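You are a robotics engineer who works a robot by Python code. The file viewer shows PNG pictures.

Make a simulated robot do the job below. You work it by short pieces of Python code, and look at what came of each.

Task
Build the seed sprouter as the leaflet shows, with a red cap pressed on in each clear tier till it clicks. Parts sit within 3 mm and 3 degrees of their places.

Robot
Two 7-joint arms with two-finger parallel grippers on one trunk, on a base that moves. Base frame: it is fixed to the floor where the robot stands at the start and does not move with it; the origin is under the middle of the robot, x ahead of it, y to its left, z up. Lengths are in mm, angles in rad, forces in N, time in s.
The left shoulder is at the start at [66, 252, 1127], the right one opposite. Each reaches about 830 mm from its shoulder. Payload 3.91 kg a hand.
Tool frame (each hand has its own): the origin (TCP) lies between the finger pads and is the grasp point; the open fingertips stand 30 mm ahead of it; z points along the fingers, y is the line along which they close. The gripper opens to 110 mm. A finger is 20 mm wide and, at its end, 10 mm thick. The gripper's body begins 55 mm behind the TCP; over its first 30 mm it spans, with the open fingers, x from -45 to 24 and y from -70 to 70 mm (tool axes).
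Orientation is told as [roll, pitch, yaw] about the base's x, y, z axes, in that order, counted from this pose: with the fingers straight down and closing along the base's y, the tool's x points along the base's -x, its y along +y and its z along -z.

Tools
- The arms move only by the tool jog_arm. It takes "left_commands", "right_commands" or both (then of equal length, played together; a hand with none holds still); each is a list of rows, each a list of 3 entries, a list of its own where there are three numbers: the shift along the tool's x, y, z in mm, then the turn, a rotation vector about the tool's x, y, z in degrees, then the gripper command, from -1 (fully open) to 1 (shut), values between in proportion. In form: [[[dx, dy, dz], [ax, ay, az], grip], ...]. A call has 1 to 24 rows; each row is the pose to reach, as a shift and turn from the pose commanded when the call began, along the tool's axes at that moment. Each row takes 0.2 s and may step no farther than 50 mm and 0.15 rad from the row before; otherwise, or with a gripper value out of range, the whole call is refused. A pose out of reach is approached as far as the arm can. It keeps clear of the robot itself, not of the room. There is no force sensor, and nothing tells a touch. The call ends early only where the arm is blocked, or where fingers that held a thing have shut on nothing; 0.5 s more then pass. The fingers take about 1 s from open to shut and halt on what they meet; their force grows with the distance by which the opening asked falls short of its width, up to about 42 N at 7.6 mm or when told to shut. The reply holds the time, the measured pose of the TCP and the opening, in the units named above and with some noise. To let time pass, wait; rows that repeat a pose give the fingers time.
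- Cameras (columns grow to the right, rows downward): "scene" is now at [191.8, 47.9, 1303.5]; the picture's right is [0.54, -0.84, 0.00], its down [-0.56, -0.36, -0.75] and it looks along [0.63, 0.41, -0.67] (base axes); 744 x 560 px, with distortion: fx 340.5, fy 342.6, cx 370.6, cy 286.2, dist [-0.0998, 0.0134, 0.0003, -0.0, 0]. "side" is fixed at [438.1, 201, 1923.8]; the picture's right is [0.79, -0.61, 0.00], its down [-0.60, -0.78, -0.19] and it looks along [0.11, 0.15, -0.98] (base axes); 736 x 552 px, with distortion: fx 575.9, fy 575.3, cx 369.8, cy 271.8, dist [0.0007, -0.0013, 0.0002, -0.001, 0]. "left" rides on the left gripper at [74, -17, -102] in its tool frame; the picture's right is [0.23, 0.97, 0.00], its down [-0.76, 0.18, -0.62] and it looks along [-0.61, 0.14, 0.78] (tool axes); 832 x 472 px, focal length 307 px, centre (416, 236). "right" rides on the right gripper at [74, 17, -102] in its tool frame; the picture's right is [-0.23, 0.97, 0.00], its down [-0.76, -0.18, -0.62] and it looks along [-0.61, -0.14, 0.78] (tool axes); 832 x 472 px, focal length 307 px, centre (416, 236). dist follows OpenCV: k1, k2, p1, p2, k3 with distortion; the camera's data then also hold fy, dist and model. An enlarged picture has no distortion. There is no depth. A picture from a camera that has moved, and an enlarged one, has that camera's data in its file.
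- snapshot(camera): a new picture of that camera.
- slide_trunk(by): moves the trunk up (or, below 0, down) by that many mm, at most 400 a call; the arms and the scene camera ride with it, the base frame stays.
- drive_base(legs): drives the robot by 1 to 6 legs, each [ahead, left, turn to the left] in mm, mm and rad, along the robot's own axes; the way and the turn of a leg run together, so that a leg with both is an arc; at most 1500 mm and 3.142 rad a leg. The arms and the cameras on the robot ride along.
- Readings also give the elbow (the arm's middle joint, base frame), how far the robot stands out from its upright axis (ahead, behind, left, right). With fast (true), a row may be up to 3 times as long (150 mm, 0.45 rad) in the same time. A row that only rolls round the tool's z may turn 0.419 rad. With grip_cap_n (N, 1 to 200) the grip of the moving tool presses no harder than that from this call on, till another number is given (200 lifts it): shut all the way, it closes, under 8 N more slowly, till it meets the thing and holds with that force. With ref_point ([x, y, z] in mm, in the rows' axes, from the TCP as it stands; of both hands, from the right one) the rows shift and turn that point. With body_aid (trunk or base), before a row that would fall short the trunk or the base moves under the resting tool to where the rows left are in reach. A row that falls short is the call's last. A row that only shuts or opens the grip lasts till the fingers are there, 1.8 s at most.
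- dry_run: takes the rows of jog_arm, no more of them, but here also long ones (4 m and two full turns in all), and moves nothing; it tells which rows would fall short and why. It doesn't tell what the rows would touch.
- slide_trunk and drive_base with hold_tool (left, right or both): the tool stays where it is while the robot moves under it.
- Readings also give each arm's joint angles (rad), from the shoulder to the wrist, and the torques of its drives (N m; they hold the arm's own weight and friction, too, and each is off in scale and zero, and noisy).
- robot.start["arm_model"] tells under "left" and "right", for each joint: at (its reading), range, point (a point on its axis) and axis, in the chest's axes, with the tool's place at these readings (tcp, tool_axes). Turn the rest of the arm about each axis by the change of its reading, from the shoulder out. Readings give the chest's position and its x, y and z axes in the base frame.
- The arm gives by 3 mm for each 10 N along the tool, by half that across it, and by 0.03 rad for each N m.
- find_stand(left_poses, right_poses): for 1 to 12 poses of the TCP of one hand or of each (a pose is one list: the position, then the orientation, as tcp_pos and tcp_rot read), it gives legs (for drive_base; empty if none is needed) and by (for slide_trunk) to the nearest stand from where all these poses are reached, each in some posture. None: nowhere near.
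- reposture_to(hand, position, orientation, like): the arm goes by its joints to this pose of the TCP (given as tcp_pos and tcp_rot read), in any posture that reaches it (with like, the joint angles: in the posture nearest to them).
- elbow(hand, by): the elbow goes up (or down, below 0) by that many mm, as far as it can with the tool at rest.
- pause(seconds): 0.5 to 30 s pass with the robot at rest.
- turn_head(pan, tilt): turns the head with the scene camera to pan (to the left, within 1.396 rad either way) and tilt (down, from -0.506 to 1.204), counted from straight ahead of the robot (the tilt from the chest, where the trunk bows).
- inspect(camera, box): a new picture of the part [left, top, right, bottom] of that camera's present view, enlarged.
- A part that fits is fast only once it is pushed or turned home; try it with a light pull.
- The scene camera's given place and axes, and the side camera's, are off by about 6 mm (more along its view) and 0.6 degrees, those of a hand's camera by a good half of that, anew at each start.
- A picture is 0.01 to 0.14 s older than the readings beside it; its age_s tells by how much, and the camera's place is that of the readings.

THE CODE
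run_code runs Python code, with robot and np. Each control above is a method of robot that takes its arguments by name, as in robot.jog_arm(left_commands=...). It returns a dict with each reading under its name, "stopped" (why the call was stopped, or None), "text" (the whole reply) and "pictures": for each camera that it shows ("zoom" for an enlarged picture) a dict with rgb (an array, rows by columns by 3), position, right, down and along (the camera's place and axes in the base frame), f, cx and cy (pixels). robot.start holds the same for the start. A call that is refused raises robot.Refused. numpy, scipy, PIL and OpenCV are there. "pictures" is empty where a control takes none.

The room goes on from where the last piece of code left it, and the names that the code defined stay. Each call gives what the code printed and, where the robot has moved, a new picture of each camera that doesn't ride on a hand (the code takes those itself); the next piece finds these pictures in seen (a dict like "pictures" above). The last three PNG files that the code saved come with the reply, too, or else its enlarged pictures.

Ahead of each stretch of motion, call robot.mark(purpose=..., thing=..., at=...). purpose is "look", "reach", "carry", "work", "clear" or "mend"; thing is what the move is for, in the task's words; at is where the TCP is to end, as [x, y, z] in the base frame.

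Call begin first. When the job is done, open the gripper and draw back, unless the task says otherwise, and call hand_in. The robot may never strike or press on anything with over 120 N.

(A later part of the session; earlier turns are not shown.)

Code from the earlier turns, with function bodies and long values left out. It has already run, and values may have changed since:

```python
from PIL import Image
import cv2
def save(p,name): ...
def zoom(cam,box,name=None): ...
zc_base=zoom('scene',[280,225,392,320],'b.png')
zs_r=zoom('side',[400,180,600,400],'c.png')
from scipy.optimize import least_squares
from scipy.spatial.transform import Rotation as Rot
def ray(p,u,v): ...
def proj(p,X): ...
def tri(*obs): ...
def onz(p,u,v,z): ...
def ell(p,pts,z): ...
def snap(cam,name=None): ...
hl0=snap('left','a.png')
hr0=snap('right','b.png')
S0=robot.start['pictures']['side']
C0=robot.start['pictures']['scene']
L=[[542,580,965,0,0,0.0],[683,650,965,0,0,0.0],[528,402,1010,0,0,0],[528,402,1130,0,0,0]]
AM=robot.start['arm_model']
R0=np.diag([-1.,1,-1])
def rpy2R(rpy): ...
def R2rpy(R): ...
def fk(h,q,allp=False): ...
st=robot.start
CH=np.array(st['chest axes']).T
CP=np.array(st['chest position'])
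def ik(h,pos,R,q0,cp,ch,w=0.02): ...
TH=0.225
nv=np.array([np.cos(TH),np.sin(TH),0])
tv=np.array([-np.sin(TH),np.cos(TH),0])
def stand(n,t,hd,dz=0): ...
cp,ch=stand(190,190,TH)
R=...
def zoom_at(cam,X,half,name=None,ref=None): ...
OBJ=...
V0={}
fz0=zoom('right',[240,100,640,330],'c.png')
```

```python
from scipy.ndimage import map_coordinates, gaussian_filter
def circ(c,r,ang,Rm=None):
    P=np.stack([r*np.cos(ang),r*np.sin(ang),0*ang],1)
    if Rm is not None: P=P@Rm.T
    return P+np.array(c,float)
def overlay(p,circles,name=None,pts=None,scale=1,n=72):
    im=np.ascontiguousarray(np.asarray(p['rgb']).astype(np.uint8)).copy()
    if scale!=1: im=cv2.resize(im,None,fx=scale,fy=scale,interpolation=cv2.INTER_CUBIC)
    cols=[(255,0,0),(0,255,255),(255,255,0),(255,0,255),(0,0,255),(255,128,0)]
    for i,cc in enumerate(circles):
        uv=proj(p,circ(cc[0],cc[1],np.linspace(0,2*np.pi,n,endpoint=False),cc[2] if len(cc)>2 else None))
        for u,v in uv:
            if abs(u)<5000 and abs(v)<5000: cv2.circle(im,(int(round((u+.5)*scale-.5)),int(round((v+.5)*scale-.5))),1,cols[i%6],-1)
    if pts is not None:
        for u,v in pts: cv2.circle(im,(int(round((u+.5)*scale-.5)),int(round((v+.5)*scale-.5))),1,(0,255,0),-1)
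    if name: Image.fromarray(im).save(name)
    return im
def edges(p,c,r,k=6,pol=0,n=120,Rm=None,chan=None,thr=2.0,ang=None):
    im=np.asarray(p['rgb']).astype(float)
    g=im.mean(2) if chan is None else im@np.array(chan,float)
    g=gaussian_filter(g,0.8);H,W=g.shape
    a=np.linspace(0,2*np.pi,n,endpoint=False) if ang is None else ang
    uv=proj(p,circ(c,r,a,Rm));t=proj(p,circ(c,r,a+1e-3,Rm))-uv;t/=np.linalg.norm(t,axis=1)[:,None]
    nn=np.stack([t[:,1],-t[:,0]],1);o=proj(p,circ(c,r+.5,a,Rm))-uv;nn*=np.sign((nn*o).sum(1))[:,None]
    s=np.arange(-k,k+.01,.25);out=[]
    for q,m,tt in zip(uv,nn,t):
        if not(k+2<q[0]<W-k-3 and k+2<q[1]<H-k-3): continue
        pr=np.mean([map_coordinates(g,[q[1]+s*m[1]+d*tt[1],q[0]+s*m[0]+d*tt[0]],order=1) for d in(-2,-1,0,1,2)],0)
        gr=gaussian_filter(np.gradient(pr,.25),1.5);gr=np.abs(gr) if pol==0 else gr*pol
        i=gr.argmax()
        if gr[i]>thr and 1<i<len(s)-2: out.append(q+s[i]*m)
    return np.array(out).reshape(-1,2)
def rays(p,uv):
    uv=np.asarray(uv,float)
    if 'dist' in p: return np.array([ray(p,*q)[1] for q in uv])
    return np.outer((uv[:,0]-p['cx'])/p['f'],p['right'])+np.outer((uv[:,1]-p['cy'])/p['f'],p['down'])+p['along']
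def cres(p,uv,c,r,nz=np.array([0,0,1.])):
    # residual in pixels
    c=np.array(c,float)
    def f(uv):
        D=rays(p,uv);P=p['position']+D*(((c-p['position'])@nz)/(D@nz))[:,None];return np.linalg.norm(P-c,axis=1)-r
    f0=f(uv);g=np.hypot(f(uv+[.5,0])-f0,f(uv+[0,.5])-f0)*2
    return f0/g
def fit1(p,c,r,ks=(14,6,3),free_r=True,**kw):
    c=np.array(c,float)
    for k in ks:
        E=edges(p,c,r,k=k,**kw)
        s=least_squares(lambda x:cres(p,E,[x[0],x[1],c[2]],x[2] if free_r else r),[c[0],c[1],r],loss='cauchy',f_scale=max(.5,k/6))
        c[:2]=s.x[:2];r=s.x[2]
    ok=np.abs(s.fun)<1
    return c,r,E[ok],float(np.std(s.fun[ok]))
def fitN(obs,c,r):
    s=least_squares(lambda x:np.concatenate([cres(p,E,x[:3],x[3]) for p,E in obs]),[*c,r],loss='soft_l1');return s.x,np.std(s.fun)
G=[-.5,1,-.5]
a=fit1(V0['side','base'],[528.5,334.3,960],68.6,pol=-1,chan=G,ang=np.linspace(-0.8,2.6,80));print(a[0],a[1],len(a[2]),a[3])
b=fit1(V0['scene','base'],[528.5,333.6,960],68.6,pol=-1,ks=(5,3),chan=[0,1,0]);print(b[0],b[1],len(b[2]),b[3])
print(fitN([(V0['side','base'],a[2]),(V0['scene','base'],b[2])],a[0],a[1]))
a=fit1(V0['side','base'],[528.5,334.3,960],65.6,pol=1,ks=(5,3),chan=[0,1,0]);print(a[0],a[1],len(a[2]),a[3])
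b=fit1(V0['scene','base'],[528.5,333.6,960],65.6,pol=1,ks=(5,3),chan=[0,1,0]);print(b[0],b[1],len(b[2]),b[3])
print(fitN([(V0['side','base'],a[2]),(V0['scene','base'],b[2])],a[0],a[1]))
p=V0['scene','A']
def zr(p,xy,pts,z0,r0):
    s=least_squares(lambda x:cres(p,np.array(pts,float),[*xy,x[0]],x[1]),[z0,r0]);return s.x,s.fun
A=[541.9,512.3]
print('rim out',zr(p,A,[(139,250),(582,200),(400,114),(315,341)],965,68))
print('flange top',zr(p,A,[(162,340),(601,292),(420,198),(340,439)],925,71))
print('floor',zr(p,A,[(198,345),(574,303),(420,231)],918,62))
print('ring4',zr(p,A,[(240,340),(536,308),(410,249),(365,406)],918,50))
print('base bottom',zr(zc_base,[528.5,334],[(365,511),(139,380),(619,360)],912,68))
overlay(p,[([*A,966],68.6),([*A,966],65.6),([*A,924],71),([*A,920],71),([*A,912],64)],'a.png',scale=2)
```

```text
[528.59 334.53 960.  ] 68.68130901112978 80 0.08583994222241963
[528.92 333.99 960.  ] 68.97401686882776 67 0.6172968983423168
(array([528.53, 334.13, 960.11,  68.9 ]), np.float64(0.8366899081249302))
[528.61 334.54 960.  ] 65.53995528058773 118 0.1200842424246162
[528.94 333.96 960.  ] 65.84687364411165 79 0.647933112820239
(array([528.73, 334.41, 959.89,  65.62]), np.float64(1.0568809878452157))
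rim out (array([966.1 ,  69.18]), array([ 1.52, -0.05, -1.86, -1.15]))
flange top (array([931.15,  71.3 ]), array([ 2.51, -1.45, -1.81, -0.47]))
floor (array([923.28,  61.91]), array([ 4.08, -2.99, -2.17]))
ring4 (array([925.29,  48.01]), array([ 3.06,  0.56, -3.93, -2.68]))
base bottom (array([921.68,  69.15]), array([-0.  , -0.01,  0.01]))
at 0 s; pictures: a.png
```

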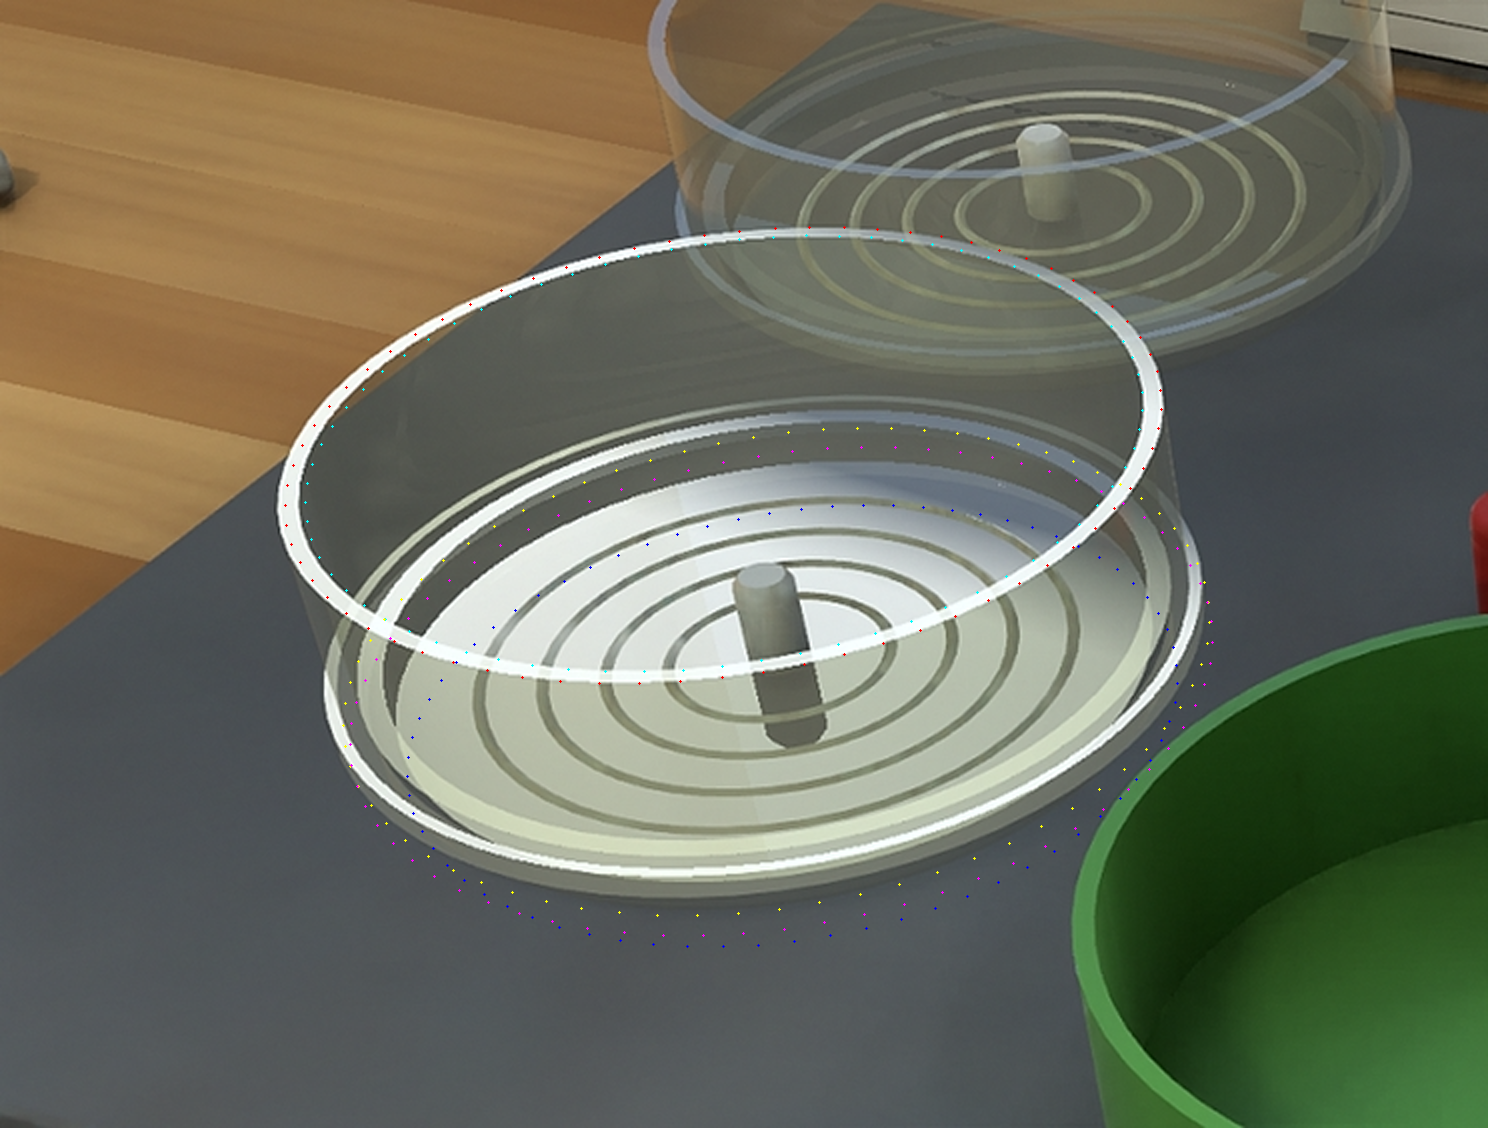

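```python
nt=lambda X:np.array([X@nv,X@tv,X[2]]).round()
print('counter end',nt(onz(C0,2,218,912)),nt(onz(C0,160,143,912)))
print('fridge foot',nt(onz(hl0,680,45,0)),'spinner',nt(tri((S0,60,15),(C0,62,205))[0]))
cp,ch=stand(170,360,TH+0.2)
q=np.array(st['right_joint angles'])
for name,pos,rim in [('A',[542,512,970],1),('B',[683,582,970],1),('Bup',[683,582,1070],1),('C',[745,288,970],1),('S1',[528,334,1000],1),('S3',[528,334,1130],1),
    ('c1',[623,417,957],0),('c2',[834,163,957],0),('c2up',[834,163,1080],0),('c3',[717,117,955],0),('s1',[528,334,990],0),('s3',[528,334,1170],0),('lid',[586,165,965],0)]:
    R=rpy2R([0,0,TH]);p=np.array(pos,float)-rim*67*R[:,1]
    q1,e,m,el=ik('right',p,R,q,cp,ch);print(name,q1,round(e,1),round(m,2),el.round())
V0['right','base']=zoom_at('right',OBJ['base'],130,'a.png',ref=hr0)
V0['right','lid']=zoom_at('right',OBJ['lid'],100,ref=hr0)
save(V0['scene','c2'],'b.png');save(V0['scene','lid'],'c.png')
```

```text
counter end [ 528. 1161.  912.] [1076. 1138.  912.]
fridge foot [ 431. 1255.    0.] spinner [ 621. 1006.  923.]
A [ 2.13  0.65 -1.57  1.97  1.65 -1.59  1.52] 0.0 0.41 [ 580.  139. 1150.]
B [ 2.12  0.38 -1.59  1.23  1.63 -1.6   1.05] 0.0 0.41 [ 580.  232. 1150.]
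Bup [ 2.31  0.34 -1.61  1.13  1.78 -1.71  1.  ] 0.0 0.29 [ 569.  241. 1210.]
C [ 2.11  1.06 -1.56  1.48  1.59 -1.64  0.62] 0.0 0.37 [ 535.   13. 1139.]
S1 [ 2.17  1.23 -1.48  2.32  1.74 -1.69  1.3 ] 0.0 0.19 [ 500.  -34. 1147.]
S3 [ 2.52  1.13 -1.46  2.14  2.05 -1.9   1.3 ] 0.0 0.11 [ 504.  -16. 1207.]
c1 [ 2.1   0.74 -1.57  1.82  1.61 -1.59  1.29] 0.0 0.42 [ 575.  112. 1140.]
c2 [ 2.08  0.96 -1.56  1.04  1.57 -1.61  0.28] 0.0 0.4 [ 551.   41. 1135.]
c2up [ 2.37  0.88 -1.69  0.9   1.65 -1.8   0.22] 0.0 0.21 [ 552.   61. 1198.]
c3 [ 2.04  1.37 -1.5   1.68  1.57 -1.63  0.51] 0.0 0.38 [ 469.  -66. 1128.]
s1 [ 2.17  1.01 -1.51  2.29  1.72 -1.65  1.49] 0.0 0.22 [ 542.   27. 1152.]
s3 [ 2.59  0.9  -1.45  2.02  2.13 -1.89  1.43] 0.0 0.12 [ 528.   46. 1248.]
lid [ 2.03  1.53 -1.45  2.22  1.63 -1.65  0.9 ] 0.0 0.29 [ 426.  -98. 1130.]
at 0 s; pictures: a.png, b.png, c.png
```

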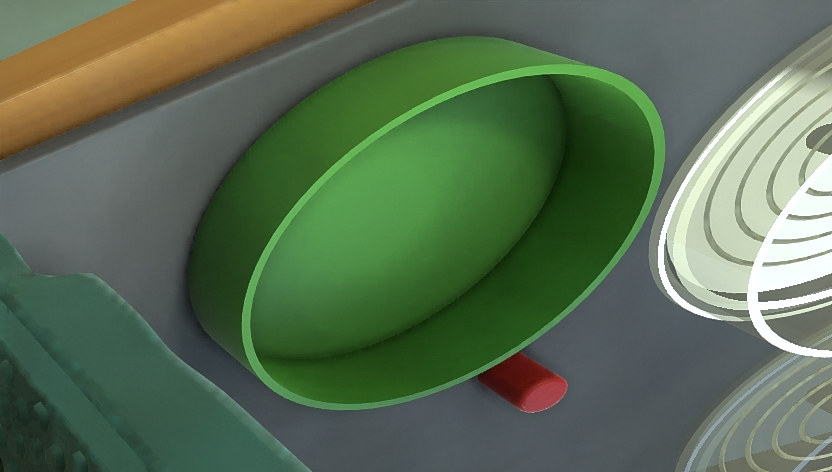

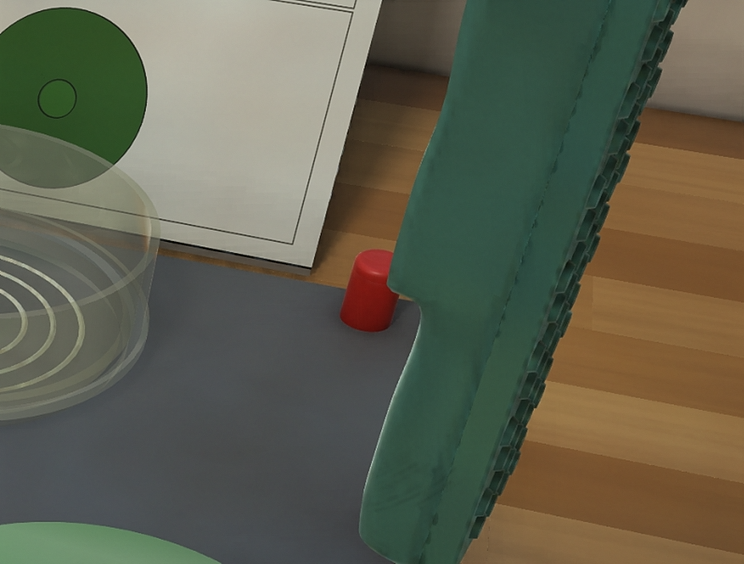

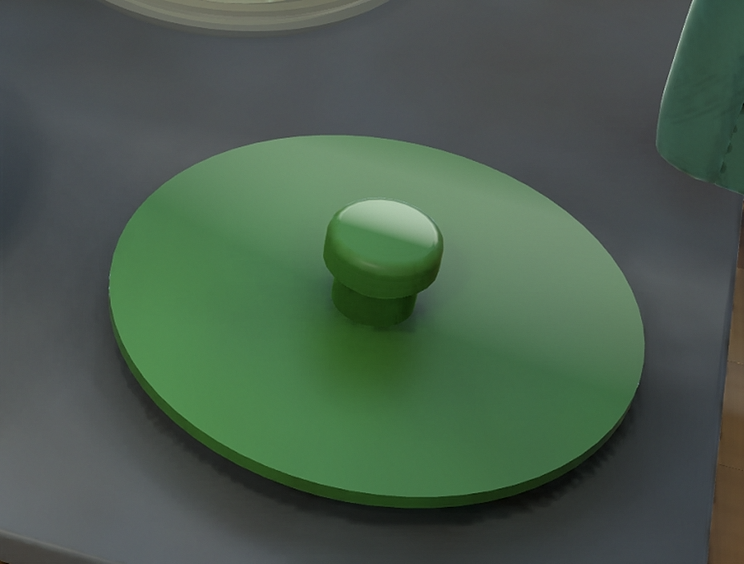

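```python
tgt=150*nv+335*tv; th=TH+0.2+0.005
d=Rot.from_euler('z',0.005).apply(tgt-np.array([-1.9,-1.7,0]))[:2]
M=np.array([[np.sin(th),-(1-np.cos(th))],[1-np.cos(th),np.sin(th)]])/th
al=np.linalg.solve(M,d);print(tgt,al,th)
end=tgt+Rot.from_euler('z',th).apply([367.5,6,1205])
robot.mark(purpose='reach',thing='clear tier',at=[float(v) for v in end])
r=robot.drive_base(legs=[[float(al[0]),float(al[1]),float(th)]]);print(r['text'])
r=robot.turn_head(pan=-0.58,tilt=0.40);print(r['text']);last=r
```

```text
[ 71.48 360.02   0.  ] [148.31 341.1 ] 0.43000000000000005
clock: 3.6
left_tcp_pos: [196.5, 773.4, 1264.9]
left_tcp_rot: [0.001, -0.001, 0.432]
left_grip_width: 110.1
left_joint angles: [0.576, 2.204, 0.684, 1.981, -0.632, 1.873, -2.374]
left_joint torques: [6.29, 7.35, 4.83, -6.64, -0.06, -0.04, 0.04]
left_elbow: [-77.1, 851.1, 1341.6]
right_tcp_pos: [401.9, 516.6, 1204.5]
right_tcp_rot: [0.0, -0.001, 0.429]
right_grip_width: 110.1
right_joint angles: [2.4, 0.131, -1.112, 1.656, 1.998, -2.011, 1.705]
right_joint torques: [11.44, 2.04, 8.8, -1.14, 0.05, -0.01, -0.14]
right_elbow: [523.2, 271.5, 1254.6]
trunk travel left (down, up): [-391.0, 123.0]
robot x, y, heading: [71.2, 358.4, 0.433]
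stands out: [448.0, 294.0, 589.0, 335.0]
chest position: [115.4, 379.6, 1137.0]
chest axes: [[0.8051, 0.3704, -0.4632], [-0.4176, 0.9086, 0.0007], [0.4211, 0.1929, 0.8863]]
head pan, tilt: [0.574, 0.73]
clock: 5.4
left_tcp_pos: [197.7, 773.5, 1265.3]
left_tcp_rot: [0.001, -0.001, 0.432]
left_grip_width: 110.1
left_joint angles: [0.576, 2.204, 0.684, 1.979, -0.632, 1.873, -2.374]
left_joint torques: [6.16, 6.97, 4.92, -6.73, -0.01, -0.07, 0.01]
left_elbow: [-77.1, 851.1, 1341.6]
right_tcp_pos: [401.6, 517.4, 1205.0]
right_tcp_rot: [0.0, -0.001, 0.429]
right_grip_width: 110.1
right_joint angles: [2.4, 0.131, -1.112, 1.656, 1.998, -2.011, 1.705]
right_joint torques: [11.57, 1.7, 8.66, -1.25, 0.1, -0.07, -0.09]
right_elbow: [523.2, 271.5, 1254.6]
trunk travel left (down, up): [-391.0, 123.0]
robot x, y, heading: [71.2, 358.8, 0.433]
stands out: [448.0, 294.0, 590.0, 334.0]
chest position: [114.2, 380.1, 1137.1]
chest axes: [[0.8052, 0.3702, -0.4633], [-0.4178, 0.9085, 0.0], [0.4209, 0.1935, 0.8862]]
head pan, tilt: [-0.578, 0.398]
at 5 s; pictures: scene, side
```

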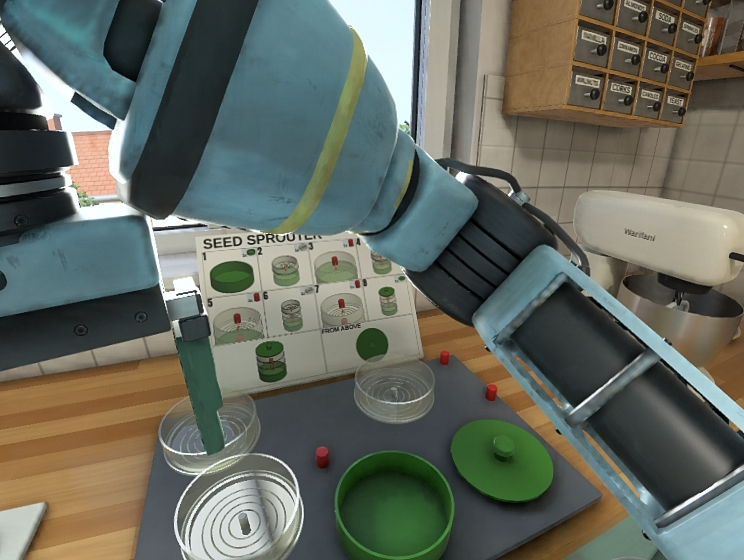

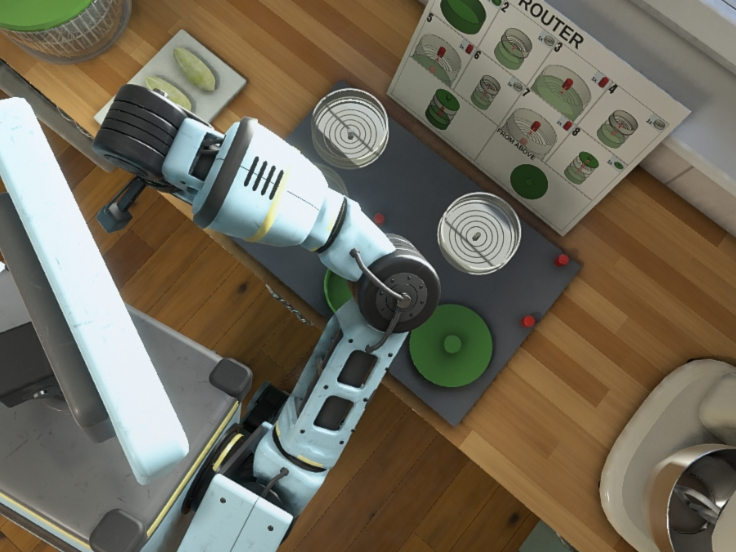

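```python
V1={}
ref=snap('scene')
for k in('C','lid','c1','c2','c3'): V1['scene',k]=zoom_at('scene',OBJ[k],75,ref=ref)
robot.mark(purpose='look',thing='seed sprouter',at=[401.6,517.4,1205.0])
r=robot.turn_head(pan=-0.58,tilt=0.78);last=r
V2={}
C2=snap('scene');hr2=snap('right','a.png')
for k in OBJ: V2['scene',k]=zoom_at('scene',OBJ[k],85 if len(k)!=2 else 62,ref=C2)
for k in('A','base'): V2['right',k]=zoom_at('right',OBJ[k],130,ref=hr2)
save(V2['right','A'],'b.png');save(V2['scene','c1'],'c.png')
for k,p in V2.items(): print(k,p['position'],np.array(p['along'])*100,np.array(p['right'])*100)
r=robot.snapshot(camera='right');print(r.keys(),r['text'])
```

```text
('scene', 'base') [ 266.9  396.7 1306.7] [ 76.08 -11.26 -63.92] [-14.64 -98.92   0.  ]
('scene', 'A') [ 266.9  396.7 1306.7] [ 76.08 -11.26 -63.92] [-14.64 -98.92   0.  ]
('scene', 'B') [ 266.9  396.7 1306.7] [ 76.08 -11.26 -63.92] [-14.64 -98.92   0.  ]
('scene', 'C') [ 266.9  396.7 1306.7] [ 76.08 -11.26 -63.92] [-14.64 -98.92   0.  ]
('scene', 'lid') [ 266.9  396.7 1306.7] [ 76.08 -11.26 -63.92] [-14.64 -98.92   0.  ]
('scene', 'c1') [ 266.9  396.7 1306.7] [ 76.08 -11.26 -63.92] [-14.64 -98.92   0.  ]
('scene', 'c2') [ 266.9  396.7 1306.7] [ 76.08 -11.26 -63.92] [-14.64 -98.92   0.  ]
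('scene', 'c3') [ 266.9  396.7 1306.7] [ 76.08 -11.26 -63.92] [-14.64 -98.92   0.  ]
('right', 'A') [ 327.9  502.6 1307.3] [ 61.07  12.41 -78.21] [-20.02  97.97  -0.1 ]
('right', 'base') [ 327.9  502.6 1307.3] [ 61.07  12.41 -78.21] [-20.02  97.97  -0.1 ]
dict_keys(['stopped', 'text', 'taken', 'pictures']) taken
at 7 s; pictures: scene, side, a.png, b.png, c.png
```

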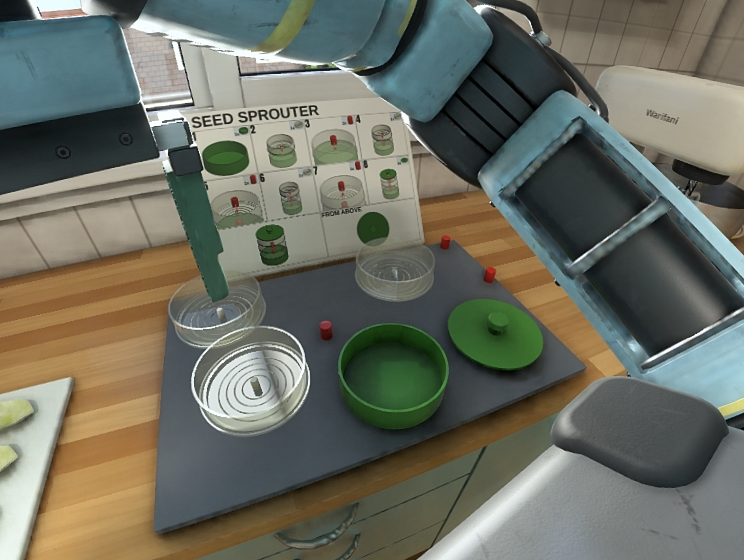

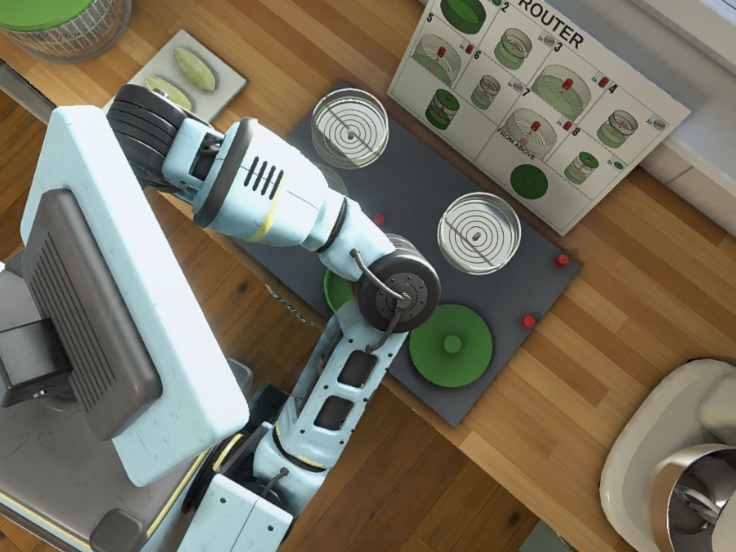

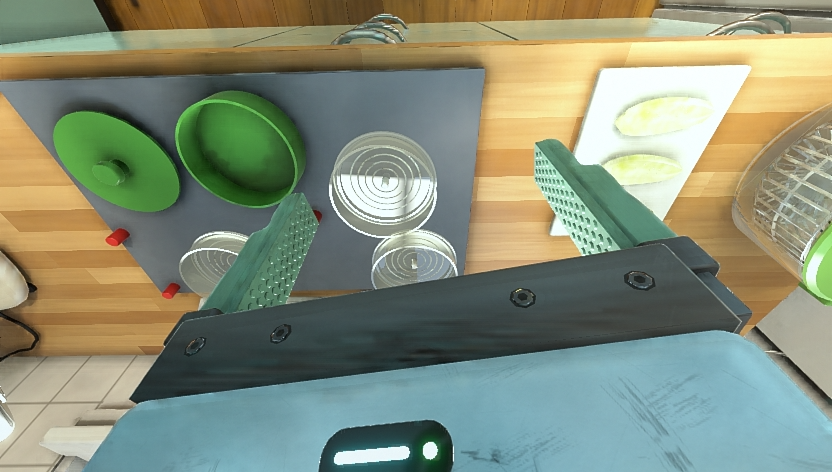

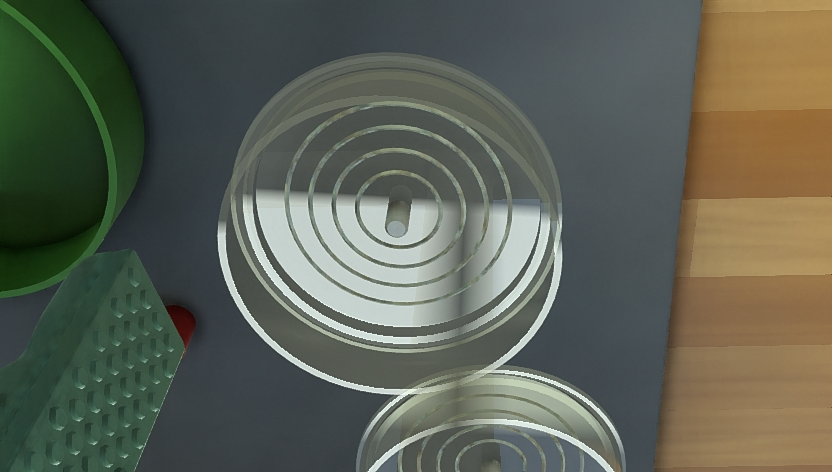

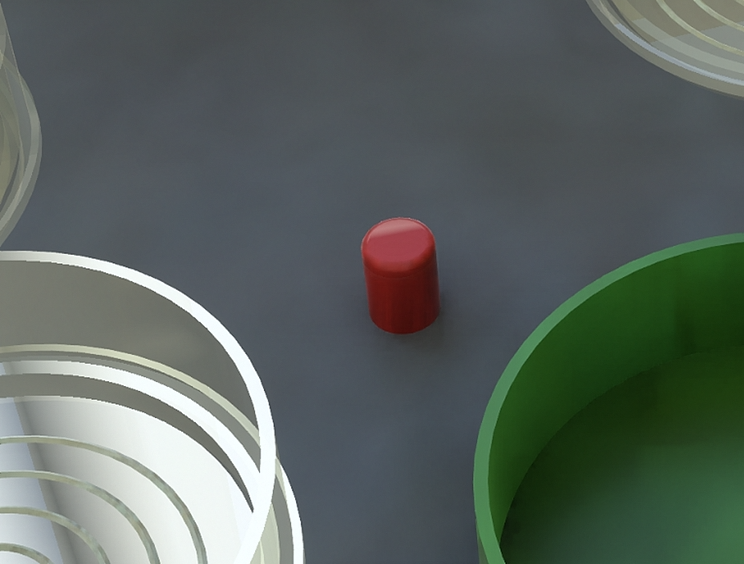

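```python
def ridges(p,c,r,k=5,pol=0,n=90,Rm=None,w=1.3,thr=0.3,ang=None):
    g=gaussian_filter(np.asarray(p['rgb']).astype(float).mean(2),0.6);H,W=g.shape
    a=np.linspace(0,2*np.pi,n,endpoint=False) if ang is None else ang
    uv=proj(p,circ(c,r,a,Rm));t=proj(p,circ(c,r,a+1e-3,Rm))-uv;t/=np.linalg.norm(t,axis=1)[:,None]
    nn=np.stack([t[:,1],-t[:,0]],1);o=proj(p,circ(c,r+.5,a,Rm))-uv;sc=(nn*o).sum(1)*2;nn*=np.sign(sc)[:,None]
    out=[]
    for q,m,tt,ss in zip(uv,nn,t,np.abs(sc)):
        sg=max(1.,w*ss/2.2);kk=k+3*sg;s=np.arange(-kk,kk+.01,.25)
        if not(kk+2<q[0]<W-kk-3 and kk+2<q[1]<H-kk-3): continue
        pr=np.mean([map_coordinates(g,[q[1]+s*m[1]+d*tt[1],q[0]+s*m[0]+d*tt[0]],order=1) for d in(-3,-1.5,0,1.5,3)],0)
        gr=-gaussian_filter(pr-pr.mean(),sg*4,order=2,mode='nearest')*16*sg*sg;gr=np.abs(gr) if pol==0 else gr*pol
        gr[np.abs(s)>k]=0;i=gr.argmax()
        if gr[i]>thr and abs(s[i])<k-.3: out.append(q+s[i]*m)
    return np.array(out).reshape(-1,2)
def fitR(p,c,rs,ks=(8,4,2.5),pol=0,w=1.3,thr=1.):
    c=np.array(c,float)
    for k in ks:
        Es=[ridges(p,c,r,k=k,pol=pol,w=w,thr=thr) for r in rs]
        s=least_squares(lambda x:np.concatenate([cres(p,E,[x[0],x[1],c[2]],r) for E,r in zip(Es,rs)]),c[:2],loss='cauchy',f_scale=max(.5,k/5));c[:2]=s.x
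    return c,Es,np.median(np.abs(s.fun))
def coarse(p,c,circs,rng=14,step=1.,sig=2.):
    g=np.asarray(p['rgb']).astype(float)
    gm=np.sqrt(sum(gaussian_filter(g[...,i],1,order=(0,1))**2+gaussian_filter(g[...,i],1,order=(1,0))**2 for i in range(3)))
    gm=gaussian_filter(np.minimum(gm,10),sig);a=np.linspace(0,2*np.pi,90,endpoint=False)
    P=np.concatenate([circ([c[0],c[1],z],r,a) for z,r in circs]);best=(-1,)
    for dx in np.arange(-rng,rng+.01,step):
        for dy in np.arange(-rng,rng+.01,step):
            uv=proj(p,P+[dx,dy,0]);sc=map_coordinates(gm,[uv[:,1],uv[:,0]],order=1).mean()
            if sc>best[0]: best=(sc,dx,dy)
    return np.array([c[0]+best[1],c[1]+best[2]])
V2['right','lid']=zoom_at('right',OBJ['lid'],130,ref=hr2)
p=V2['right','A']
cc=onz(p,398,208,924.5)
print(cc,[np.linalg.norm(onz(p,u,208,924.5)-cc) for u in(440,464,487,511,357,334,311,288)])
for nm,V in(('0',V0),('1',V1),('2',V2)):
    for (cam,k),p in V.items():
        if k=='base':
            xy=coarse(p,OBJ[k],[(960,68.7),(960,65.6)]);print(nm,cam,k,xy)
        if k in'ABC':
            xy=coarse(p,OBJ[k],[(924.5,17.6),(924.5,27.7),(924.5,37.8),(924.5,47.9)]);xy2=coarse(p,OBJ[k],[(966,68.7),(966,65.6)]);print(nm,cam,k,xy,xy2)
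```

```text
[537.29 501.55 924.5 ] [np.float64(18.268115335000935), np.float64(28.706255612181327), np.float64(38.70893922988723), np.float64(49.14596480853036), np.float64(17.834842086079465), np.float64(27.840481100211775), np.float64(37.846643128538275), np.float64(47.85332821206849)]
0 scene base [529. 334.]
0 side base [529. 335.]
0 scene A [540. 511.] [542. 513.]
0 side A [542. 512.] [542. 512.]
0 scene B [680. 579.] [682. 581.]
0 side B [682. 581.] [683. 581.]
0 scene C [741. 285.] [743. 286.]
0 side C [744. 288.] [744. 287.]
0 right base [525. 327.]
1 scene C [740. 285.] [742. 284.]
2 scene base [527. 329.]
2 scene A [540. 508.] [542. 510.]
2 scene B [682. 578.] [683. 579.]
2 scene C [742. 283.] [743. 283.]
2 right A [538. 502.] [539. 502.]
2 right base [527. 324.]
at 7 s; pictures: 064_zoom.png
```

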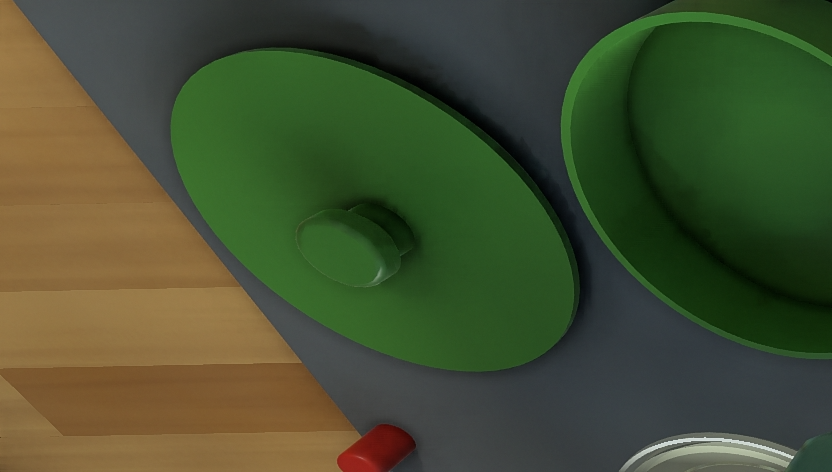

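```python
PAR=dict(base_x=528.,base_y=330.,A_x=541.,A_y=509.,B_x=683.,B_y=579.,C_x=743.,C_y=284.,lid_x=585.,lid_y=162.,
 zb=960.,zt=966.,zr=923.,ro=68.7,ri=65.6,r1=18.,r2=28.2,r3=38.3,r4=48.5,c1_x=623.,c1_y=413.,c2_x=834.,c2_y=160.,c3_x=716.,c3_y=114.,zc=940.)
OBS=[]   # (pic, cam, poseid, kind, (xname,yname,zname,rname), pts)
def corr(p,m,e=np.zeros(6)):
    Rc=np.stack([p['right'],p['down'],p['along']],1);U,_,Vt=np.linalg.svd(Rc);Rc=U@Vt
    q={k:v for k,v in p.items()};q['position']=np.array(p['position'])+Rc@(m[:3]+e[:3])
    Rc=Rc@Rot.from_rotvec((m[3:]+e[3:])/1000).as_matrix();q['right'],q['down'],q['along']=Rc.T;return q
def add_rim(p,cam,pid,k,zn,z):
    xy=coarse(p,[PAR[k+'_x'],PAR[k+'_y']],[(z,68.7),(z,65.6)])
    for rn,pol in(('ro',-1),('ri',1)):
        c,r_,E,sd=fit1(p,[*xy,z],PAR[rn],ks=(5,2.5),pol=pol,chan=[0,1,0],thr=1.5)
        print(cam,pid,k,rn,c,round(r_,2),len(E),round(sd,2))
        if len(E)>30: OBS.append((p,cam,pid,'c',(k+'_x',k+'_y',zn,rn),E))
def add_rings(p,cam,pid,k,zn,z):
    rs=[PAR['r%d'%i] for i in(1,2,3,4)]
    xy=coarse(p,[PAR[k+'_x'],PAR[k+'_y']],[(z,r_) for r_ in rs])
    c,Es,md=fitR(p,[*xy,z],rs,ks=(4,2.5));print(cam,pid,k,'rings',c,[len(E) for E in Es],round(md,2))
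    for i,E in enumerate(Es):
        if len(E)>20: OBS.append((p,cam,pid,'r',(k+'_x',k+'_y',zn,'r%d'%(i+1)),E))
for nm,V in(('0',V0),('1',V1),('2',V2)):
    for (cam,k),p in V.items():
        pid=cam+nm
        if k=='base': add_rim(p,cam,pid,k,'zb',960)
        if k in'ABC': add_rim(p,cam,pid,k,'zt',966);add_rings(p,cam,pid,k,'zr',923)
MNT={c:np.zeros(6) for c in('scene','side','right')};PE={}
SIG=dict(scene=np.array([4,4,7,7,7,7.]),side=np.array([4,4,7,7,7,7.]),right=np.array([2.2,2.2,3.5,4,4,4.]))
EXTRA=[]
def bundle(verbose=True):
    names=list(PAR);pids=sorted({o[2] for o in OBS});cams=list(MNT)
    x0=np.r_[[PAR[n] for n in names],np.concatenate([MNT[c] for c in cams]),np.concatenate([PE.get(i,np.zeros(6)) for i in pids])]
    def un(x):
        P=dict(zip(names,x));o=len(names);M={c:x[o+6*i:o+6*i+6] for i,c in enumerate(cams)};o+=6*len(cams)
        return P,M,{c:x[o+6*i:o+6*i+6] for i,c in enumerate(pids)}
    def f(x,rep=False):
        P,M,E=un(x);out=[]
        for p,cam,pid,kind,nm,pts in OBS:
            q=corr(p,M[cam],E[pid]);v=[sum(P[a] for a in n.split('+')) for n in nm]
            if kind=='p': e=(proj(q,np.array(v[:3]))[0]-pts);w=1/1.2
            else: e=cres(q,pts,v[:3],v[3]);w=np.sqrt((6 if kind=='c' else 2)/max(60,len(pts)))/0.4
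            if rep: print(pid,nm,round(float(np.median(np.abs(e))),2))
            if kind!='p': e=np.sign(e)*np.sqrt(np.log1p((e/.8)**2))*.8
            out.append(e*w)
        out+=[M[c]/SIG[c] for c in cams]+[E[i]/np.array([.4,.4,.4,.8,.8,.8]) for i in pids]+[(x[:len(names)]-x0[:len(names)])/100]
        out+=[g(P,M,E) for g in EXTRA]
        return np.concatenate(out)
    s=least_squares(f,x0,max_nfev=25);P,M,E=un(s.x);PAR.update(P);MNT.update(M);PE.update(E)
    sd=np.sqrt(np.diag(np.linalg.inv(s.jac.T@s.jac)));Ps,Ms,_=un(sd)
    if verbose:
        print('cost',s.cost);print(', '.join('%s %.2f(%.1f)'%(n,P[n],Ps[n]) for n in names))
        for c in cams: print(c,M[c],Ms[c])
        for i in pids: print(i,E[i])
    return f,s
f,s=bundle()
```

```text
scene scene0 base ro [528.84 333.94 960.  ] 68.91 64 0.6
scene scene0 base ri [528.97 333.94 960.  ] 65.83 77 0.65
side side0 base ro [528.61 334.54 960.  ] 68.67 119 0.13
side side0 base ri [528.61 334.54 960.  ] 65.54 119 0.12
scene scene0 A ro [541.82 512.87 966.  ] 69.07 71 0.6
scene scene0 A ri [541.73 512.82 966.  ] 65.9 67 0.59
scene scene0 A rings [541.44 513.19 923.  ] [85, 90, 89, 90] 0.4
side side0 A ro [541.65 511.9  966.  ] 68.72 117 0.18
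side side0 A ri [541.65 511.88 966.  ] 65.63 101 0.23
side side0 A rings [541.39 512.49 923.  ] [69, 88, 87, 88] 0.56
scene scene0 B ro [681.42 580.85 966.  ] 68.2 68 0.55
scene scene0 B ri [681.61 580.94 966.  ] 65.3 86 0.53
scene scene0 B rings [682.   581.31 923.  ] [78, 85, 90, 89] 0.43
side side0 B ro [682.63 580.73 966.  ] 68.79 117 0.18
side side0 B ri [682.59 580.7  966.  ] 65.66 107 0.19
side side0 B rings [683.16 581.08 923.  ] [90, 90, 82, 83] 0.44
scene scene0 C ro [744.   285.63 966.  ] 69.03 56 0.26
scene scene0 C ri [742.91 285.89 966.  ] 65.02 76 0.47
scene scene0 C rings [743.24 286.11 923.  ] [83, 88, 90, 90] 0.46
side side0 C ro [744.29 287.39 966.  ] 68.69 115 0.19
side side0 C ri [744.27 287.38 966.  ] 65.55 101 0.18
side side0 C rings [744.82 287.35 923.  ] [90, 89, 90, 88] 0.4
right right0 base ro [525.1  327.71 960.  ] 68.02 120 0.47
right right0 base ri [525.04 327.72 960.  ] 64.89 120 0.41
scene scene1 C ro [741.46 284.63 966.  ] 68.63 84 0.62
scene scene1 C ri [741.47 284.51 966.  ] 65.53 92 0.58
scene scene1 C rings [742.34 284.72 923.  ] [77, 86, 85, 88] 0.68
scene scene2 base ro [527.59 329.17 960.  ] 69.12 112 0.61
scene scene2 base ri [527.56 329.17 960.  ] 66.0 118 0.59
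scene scene2 A ro [541.45 508.93 966.  ] 69.29 82 0.37
scene scene2 A ri [541.43 508.91 966.  ] 66.16 83 0.39
scene scene2 A rings [541.26 509.05 923.  ] [76, 78, 60, 70] 0.35
scene scene2 B ro [684.   578.28 966.  ] 69.74 83 0.45
scene scene2 B ri [683.74 578.46 966.  ] 66.35 79 0.51
scene scene2 B rings [683.6  578.82 923.  ] [78, 74, 76, 69] 0.53
scene scene2 C ro [743.19 282.62 966.  ] 68.63 91 0.56
scene scene2 C ri [743.49 282.57 966.  ] 65.7 85 0.47
scene scene2 C rings [743.78 282.95 923.  ] [80, 84, 87, 90] 0.48
right right2 A ro [538.79 502.08 966.  ] 68.97 115 0.34
right right2 A ri [538.77 502.07 966.  ] 65.77 107 0.36
right right2 A rings [539.3  501.79 923.  ] [90, 90, 90, 90] 0.56
right right2 base ro [526.91 324.19 960.  ] 69.17 115 0.4
right right2 base ri [526.87 324.14 960.  ] 66.0 113 0.35
cost 130.3280664797991
base_x 524.12(0.7), base_y 329.44(0.7), A_x 535.83(0.9), A_y 504.80(0.8), B_x 674.82(1.0), B_y 573.60(0.9), C_x 737.77(0.9), C_y 284.07(0.8), lid_x 585.00(100.0), lid_y 162.00(100.0), zb 964.40(1.7), zt 970.36(1.7), zr 928.54(1.7), ro 67.92(0.1), ri 64.84(0.1), r1 17.88(0.1), r2 27.88(0.1), r3 37.83(0.1), r4 47.81(0.1), c1_x 623.00(100.0), c1_y 413.00(100.0), c2_x 834.00(100.0), c2_y 160.00(100.0), c3_x 716.00(100.0), c3_y 114.00(100.0), zc 940.00(100.0)
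scene [-0.7   3.99  2.35  7.21  2.06 -7.12] [0.83 1.35 1.19 0.6  1.21 0.97]
side [-0.15  3.11  4.92 -2.94 -0.55 -6.19] [1.18 1.23 1.71 1.21 1.24 1.51]
right [ 0.12  2.22 -0.06  4.35  6.19  1.75] [0.75 1.14 1.45 1.21 1.   1.08]
right0 [-0.    0.11 -0.25 -0.02  0.22  0.06]
right2 [ 0.   -0.04  0.25  0.19  0.02  0.01]
scene0 [-0.02  0.02 -0.04  0.14 -0.02 -0.01]
scene1 [ 0.05 -0.06  0.   -0.16  0.07  0.08]
scene2 [-0.04  0.08  0.05  0.12 -0.02 -0.16]
side0 [-0.    0.03  0.02 -0.04 -0.01 -0.08]
at 7 s; pictures: none, as the robot has not moved
```

```python
def cam_(p,cam=None,pid=None): return corr(p,MNT[cam or p['cam']],PE.get(pid,np.zeros(6)))
q=cam_(fz0,'right');T=np.array(st['right_tcp_pos']);R=rpy2R(st['right_tcp_rot'])
print('nominal cam in tool',R.T@(fz0['position']-T), rpy2R(last['right_tcp_rot']).T@(hr2['position']-last['right_tcp_pos']))
CAMT=np.array([74,17,-102.]);
Rct=np.array([[-0.227,0.9739,0],[-0.7620,-0.1776,-0.6227],[-0.6066,-0.1414,0.7824]]).T
def toolcam(p):
    q=dict(p);q['position']=CAMT.copy();q['right'],q['down'],q['along']=Rct.T;return corr(q,MNT['right'])
def ony(p,u,v,y):
    o,d=ray(p,u,v);return o+d*(y-o[1])/d[1]
q=toolcam(fz0)
for u,v,y in((135,191,-55),(168,252,-55),(611,88,55),(609,157,55)): print(ony(q,u,v,y),onz(q,u,v,30))
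def redmask(p):
    im=np.asarray(p['rgb']).astype(float);im=gaussian_filter(im,(.7,.7,0))
    return (im[...,0]-im[...,1:].max(2))/(im[...,0]+10)
def cap_contour(p,q,X,th=0.3):
    im=np.asarray(p['rgb']).astype(float);im=gaussian_filter(im,(.7,.7,0))
    s=(im[...,0]-im[...,1]-1.0*np.maximum(0,im[...,1]-im[...,2]))/(im[...,0]+10)
    m=(s>th).astype(np.uint8);m=cv2.morphologyEx(m,cv2.MORPH_OPEN,np.ones((3,3)))
    cs,_=cv2.findContours(m,cv2.RETR_EXTERNAL,cv2.CHAIN_APPROX_NONE);uv=proj(q,X)[0]
    cs=[c for c in cs if cv2.contourArea(c)>300]
    c=min(cs,key=lambda c:np.linalg.norm(c[:,0].mean(0)-uv));return c[:,0].astype(float)
def cap_hull(q,top,r,h,Rm=None,fil=1.8):
    a=np.linspace(0,2*np.pi,48,endpoint=False);ax=np.array([0,0,1.]) if Rm is None else Rm[:,2];top=np.array(top,float)
    P=np.concatenate([circ(top-h*ax,r,a,Rm)]+[circ(top-ax*fil*(1-np.sin(t)),r-fil*(1-np.cos(t)),a,Rm) for t in(0,.5,1,1.57)])
    return cv2.convexHull(proj(q,P).astype(np.float32))[:,0].astype(float)
def hull_d(Hh,pts):
    e=np.roll(Hh,-1,0)-Hh;L=np.linalg.norm(e,axis=1);ok=L>.05;n=np.stack([e[:,1],-e[:,0]],1)[ok]/L[ok,None];Hh=Hh[ok]
    n*=np.sign(((Hh-Hh.mean(0))*n).sum(1))[:,None]
    return (pts@n.T-(Hh*n).sum(1)).max(1)
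CAP={}
for k in('c1','c2','c3'):
    ob=[]
    for nm,V in(('0',V0),('1',V1),('2',V2)):
        for (cam,kk),p in V.items():
            if kk==k and not(nm=='0' and cam=='scene'):
                q=cam_(p,pid=cam+nm);ob.append((q,cap_contour(p,q,np.array(OBJ[k])+[-6,-4,5])))
    x0=np.array([OBJ[k][0]-6,OBJ[k][1]-4,946,8.7,24])
    s=least_squares(lambda d:np.concatenate([hull_d(cap_hull(q,(x0+d-1)[:3],*(x0+d-1)[3:]),c)+.5 for q,c in ob]),np.ones(5),loss='cauchy',f_scale=1.5,diff_step=1e-2)
    CAP[k]=x0+s.x-1;print(k,CAP[k],np.median(np.abs(s.fun)))
q=cam_(V2['scene','A'],pid='scene2');A=[PAR['A_x'],PAR['A_y']]
overlay(q,[([*A,970.4],68),([*A,935.4],70),([*A,932.4],70),([*A,924.4],63.5),([*A,944],4.5)],'a.png',scale=2)
q=cam_(V2['scene','lid'],pid='scene2');save(q,'b.png')
q=cam_(V2['scene','base'],pid='scene2');Bs=[PAR['base_x'],PAR['base_y']];overlay(q,[([*Bs,964.4],68),([*Bs,924.4],68)],'c.png')
```

```text
nominal cam in tool [  73.1    17.9  -100.52] [  73.03   17.29 -102.37]
[  8.68 -55.    30.54] [  8.94 -54.71  30.  ]
[-10.42 -55.    30.96] [ -9.82 -54.49  30.  ]
[13.26 55.   21.23] [ 9.11 57.69 30.  ]
[-3.17 55.   22.13] [-7.91 57.4  30.  ]
c1 [616.42 410.49 948.28   8.86  24.17] 0.3943979210047246
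c2 [826.5  160.23 948.28   8.96  24.15] 0.3629538307207554
c3 [710.87 114.16 948.32   8.94  24.14] 0.33367683217292665
at 7 s; pictures: a.png, b.png, c.png
```

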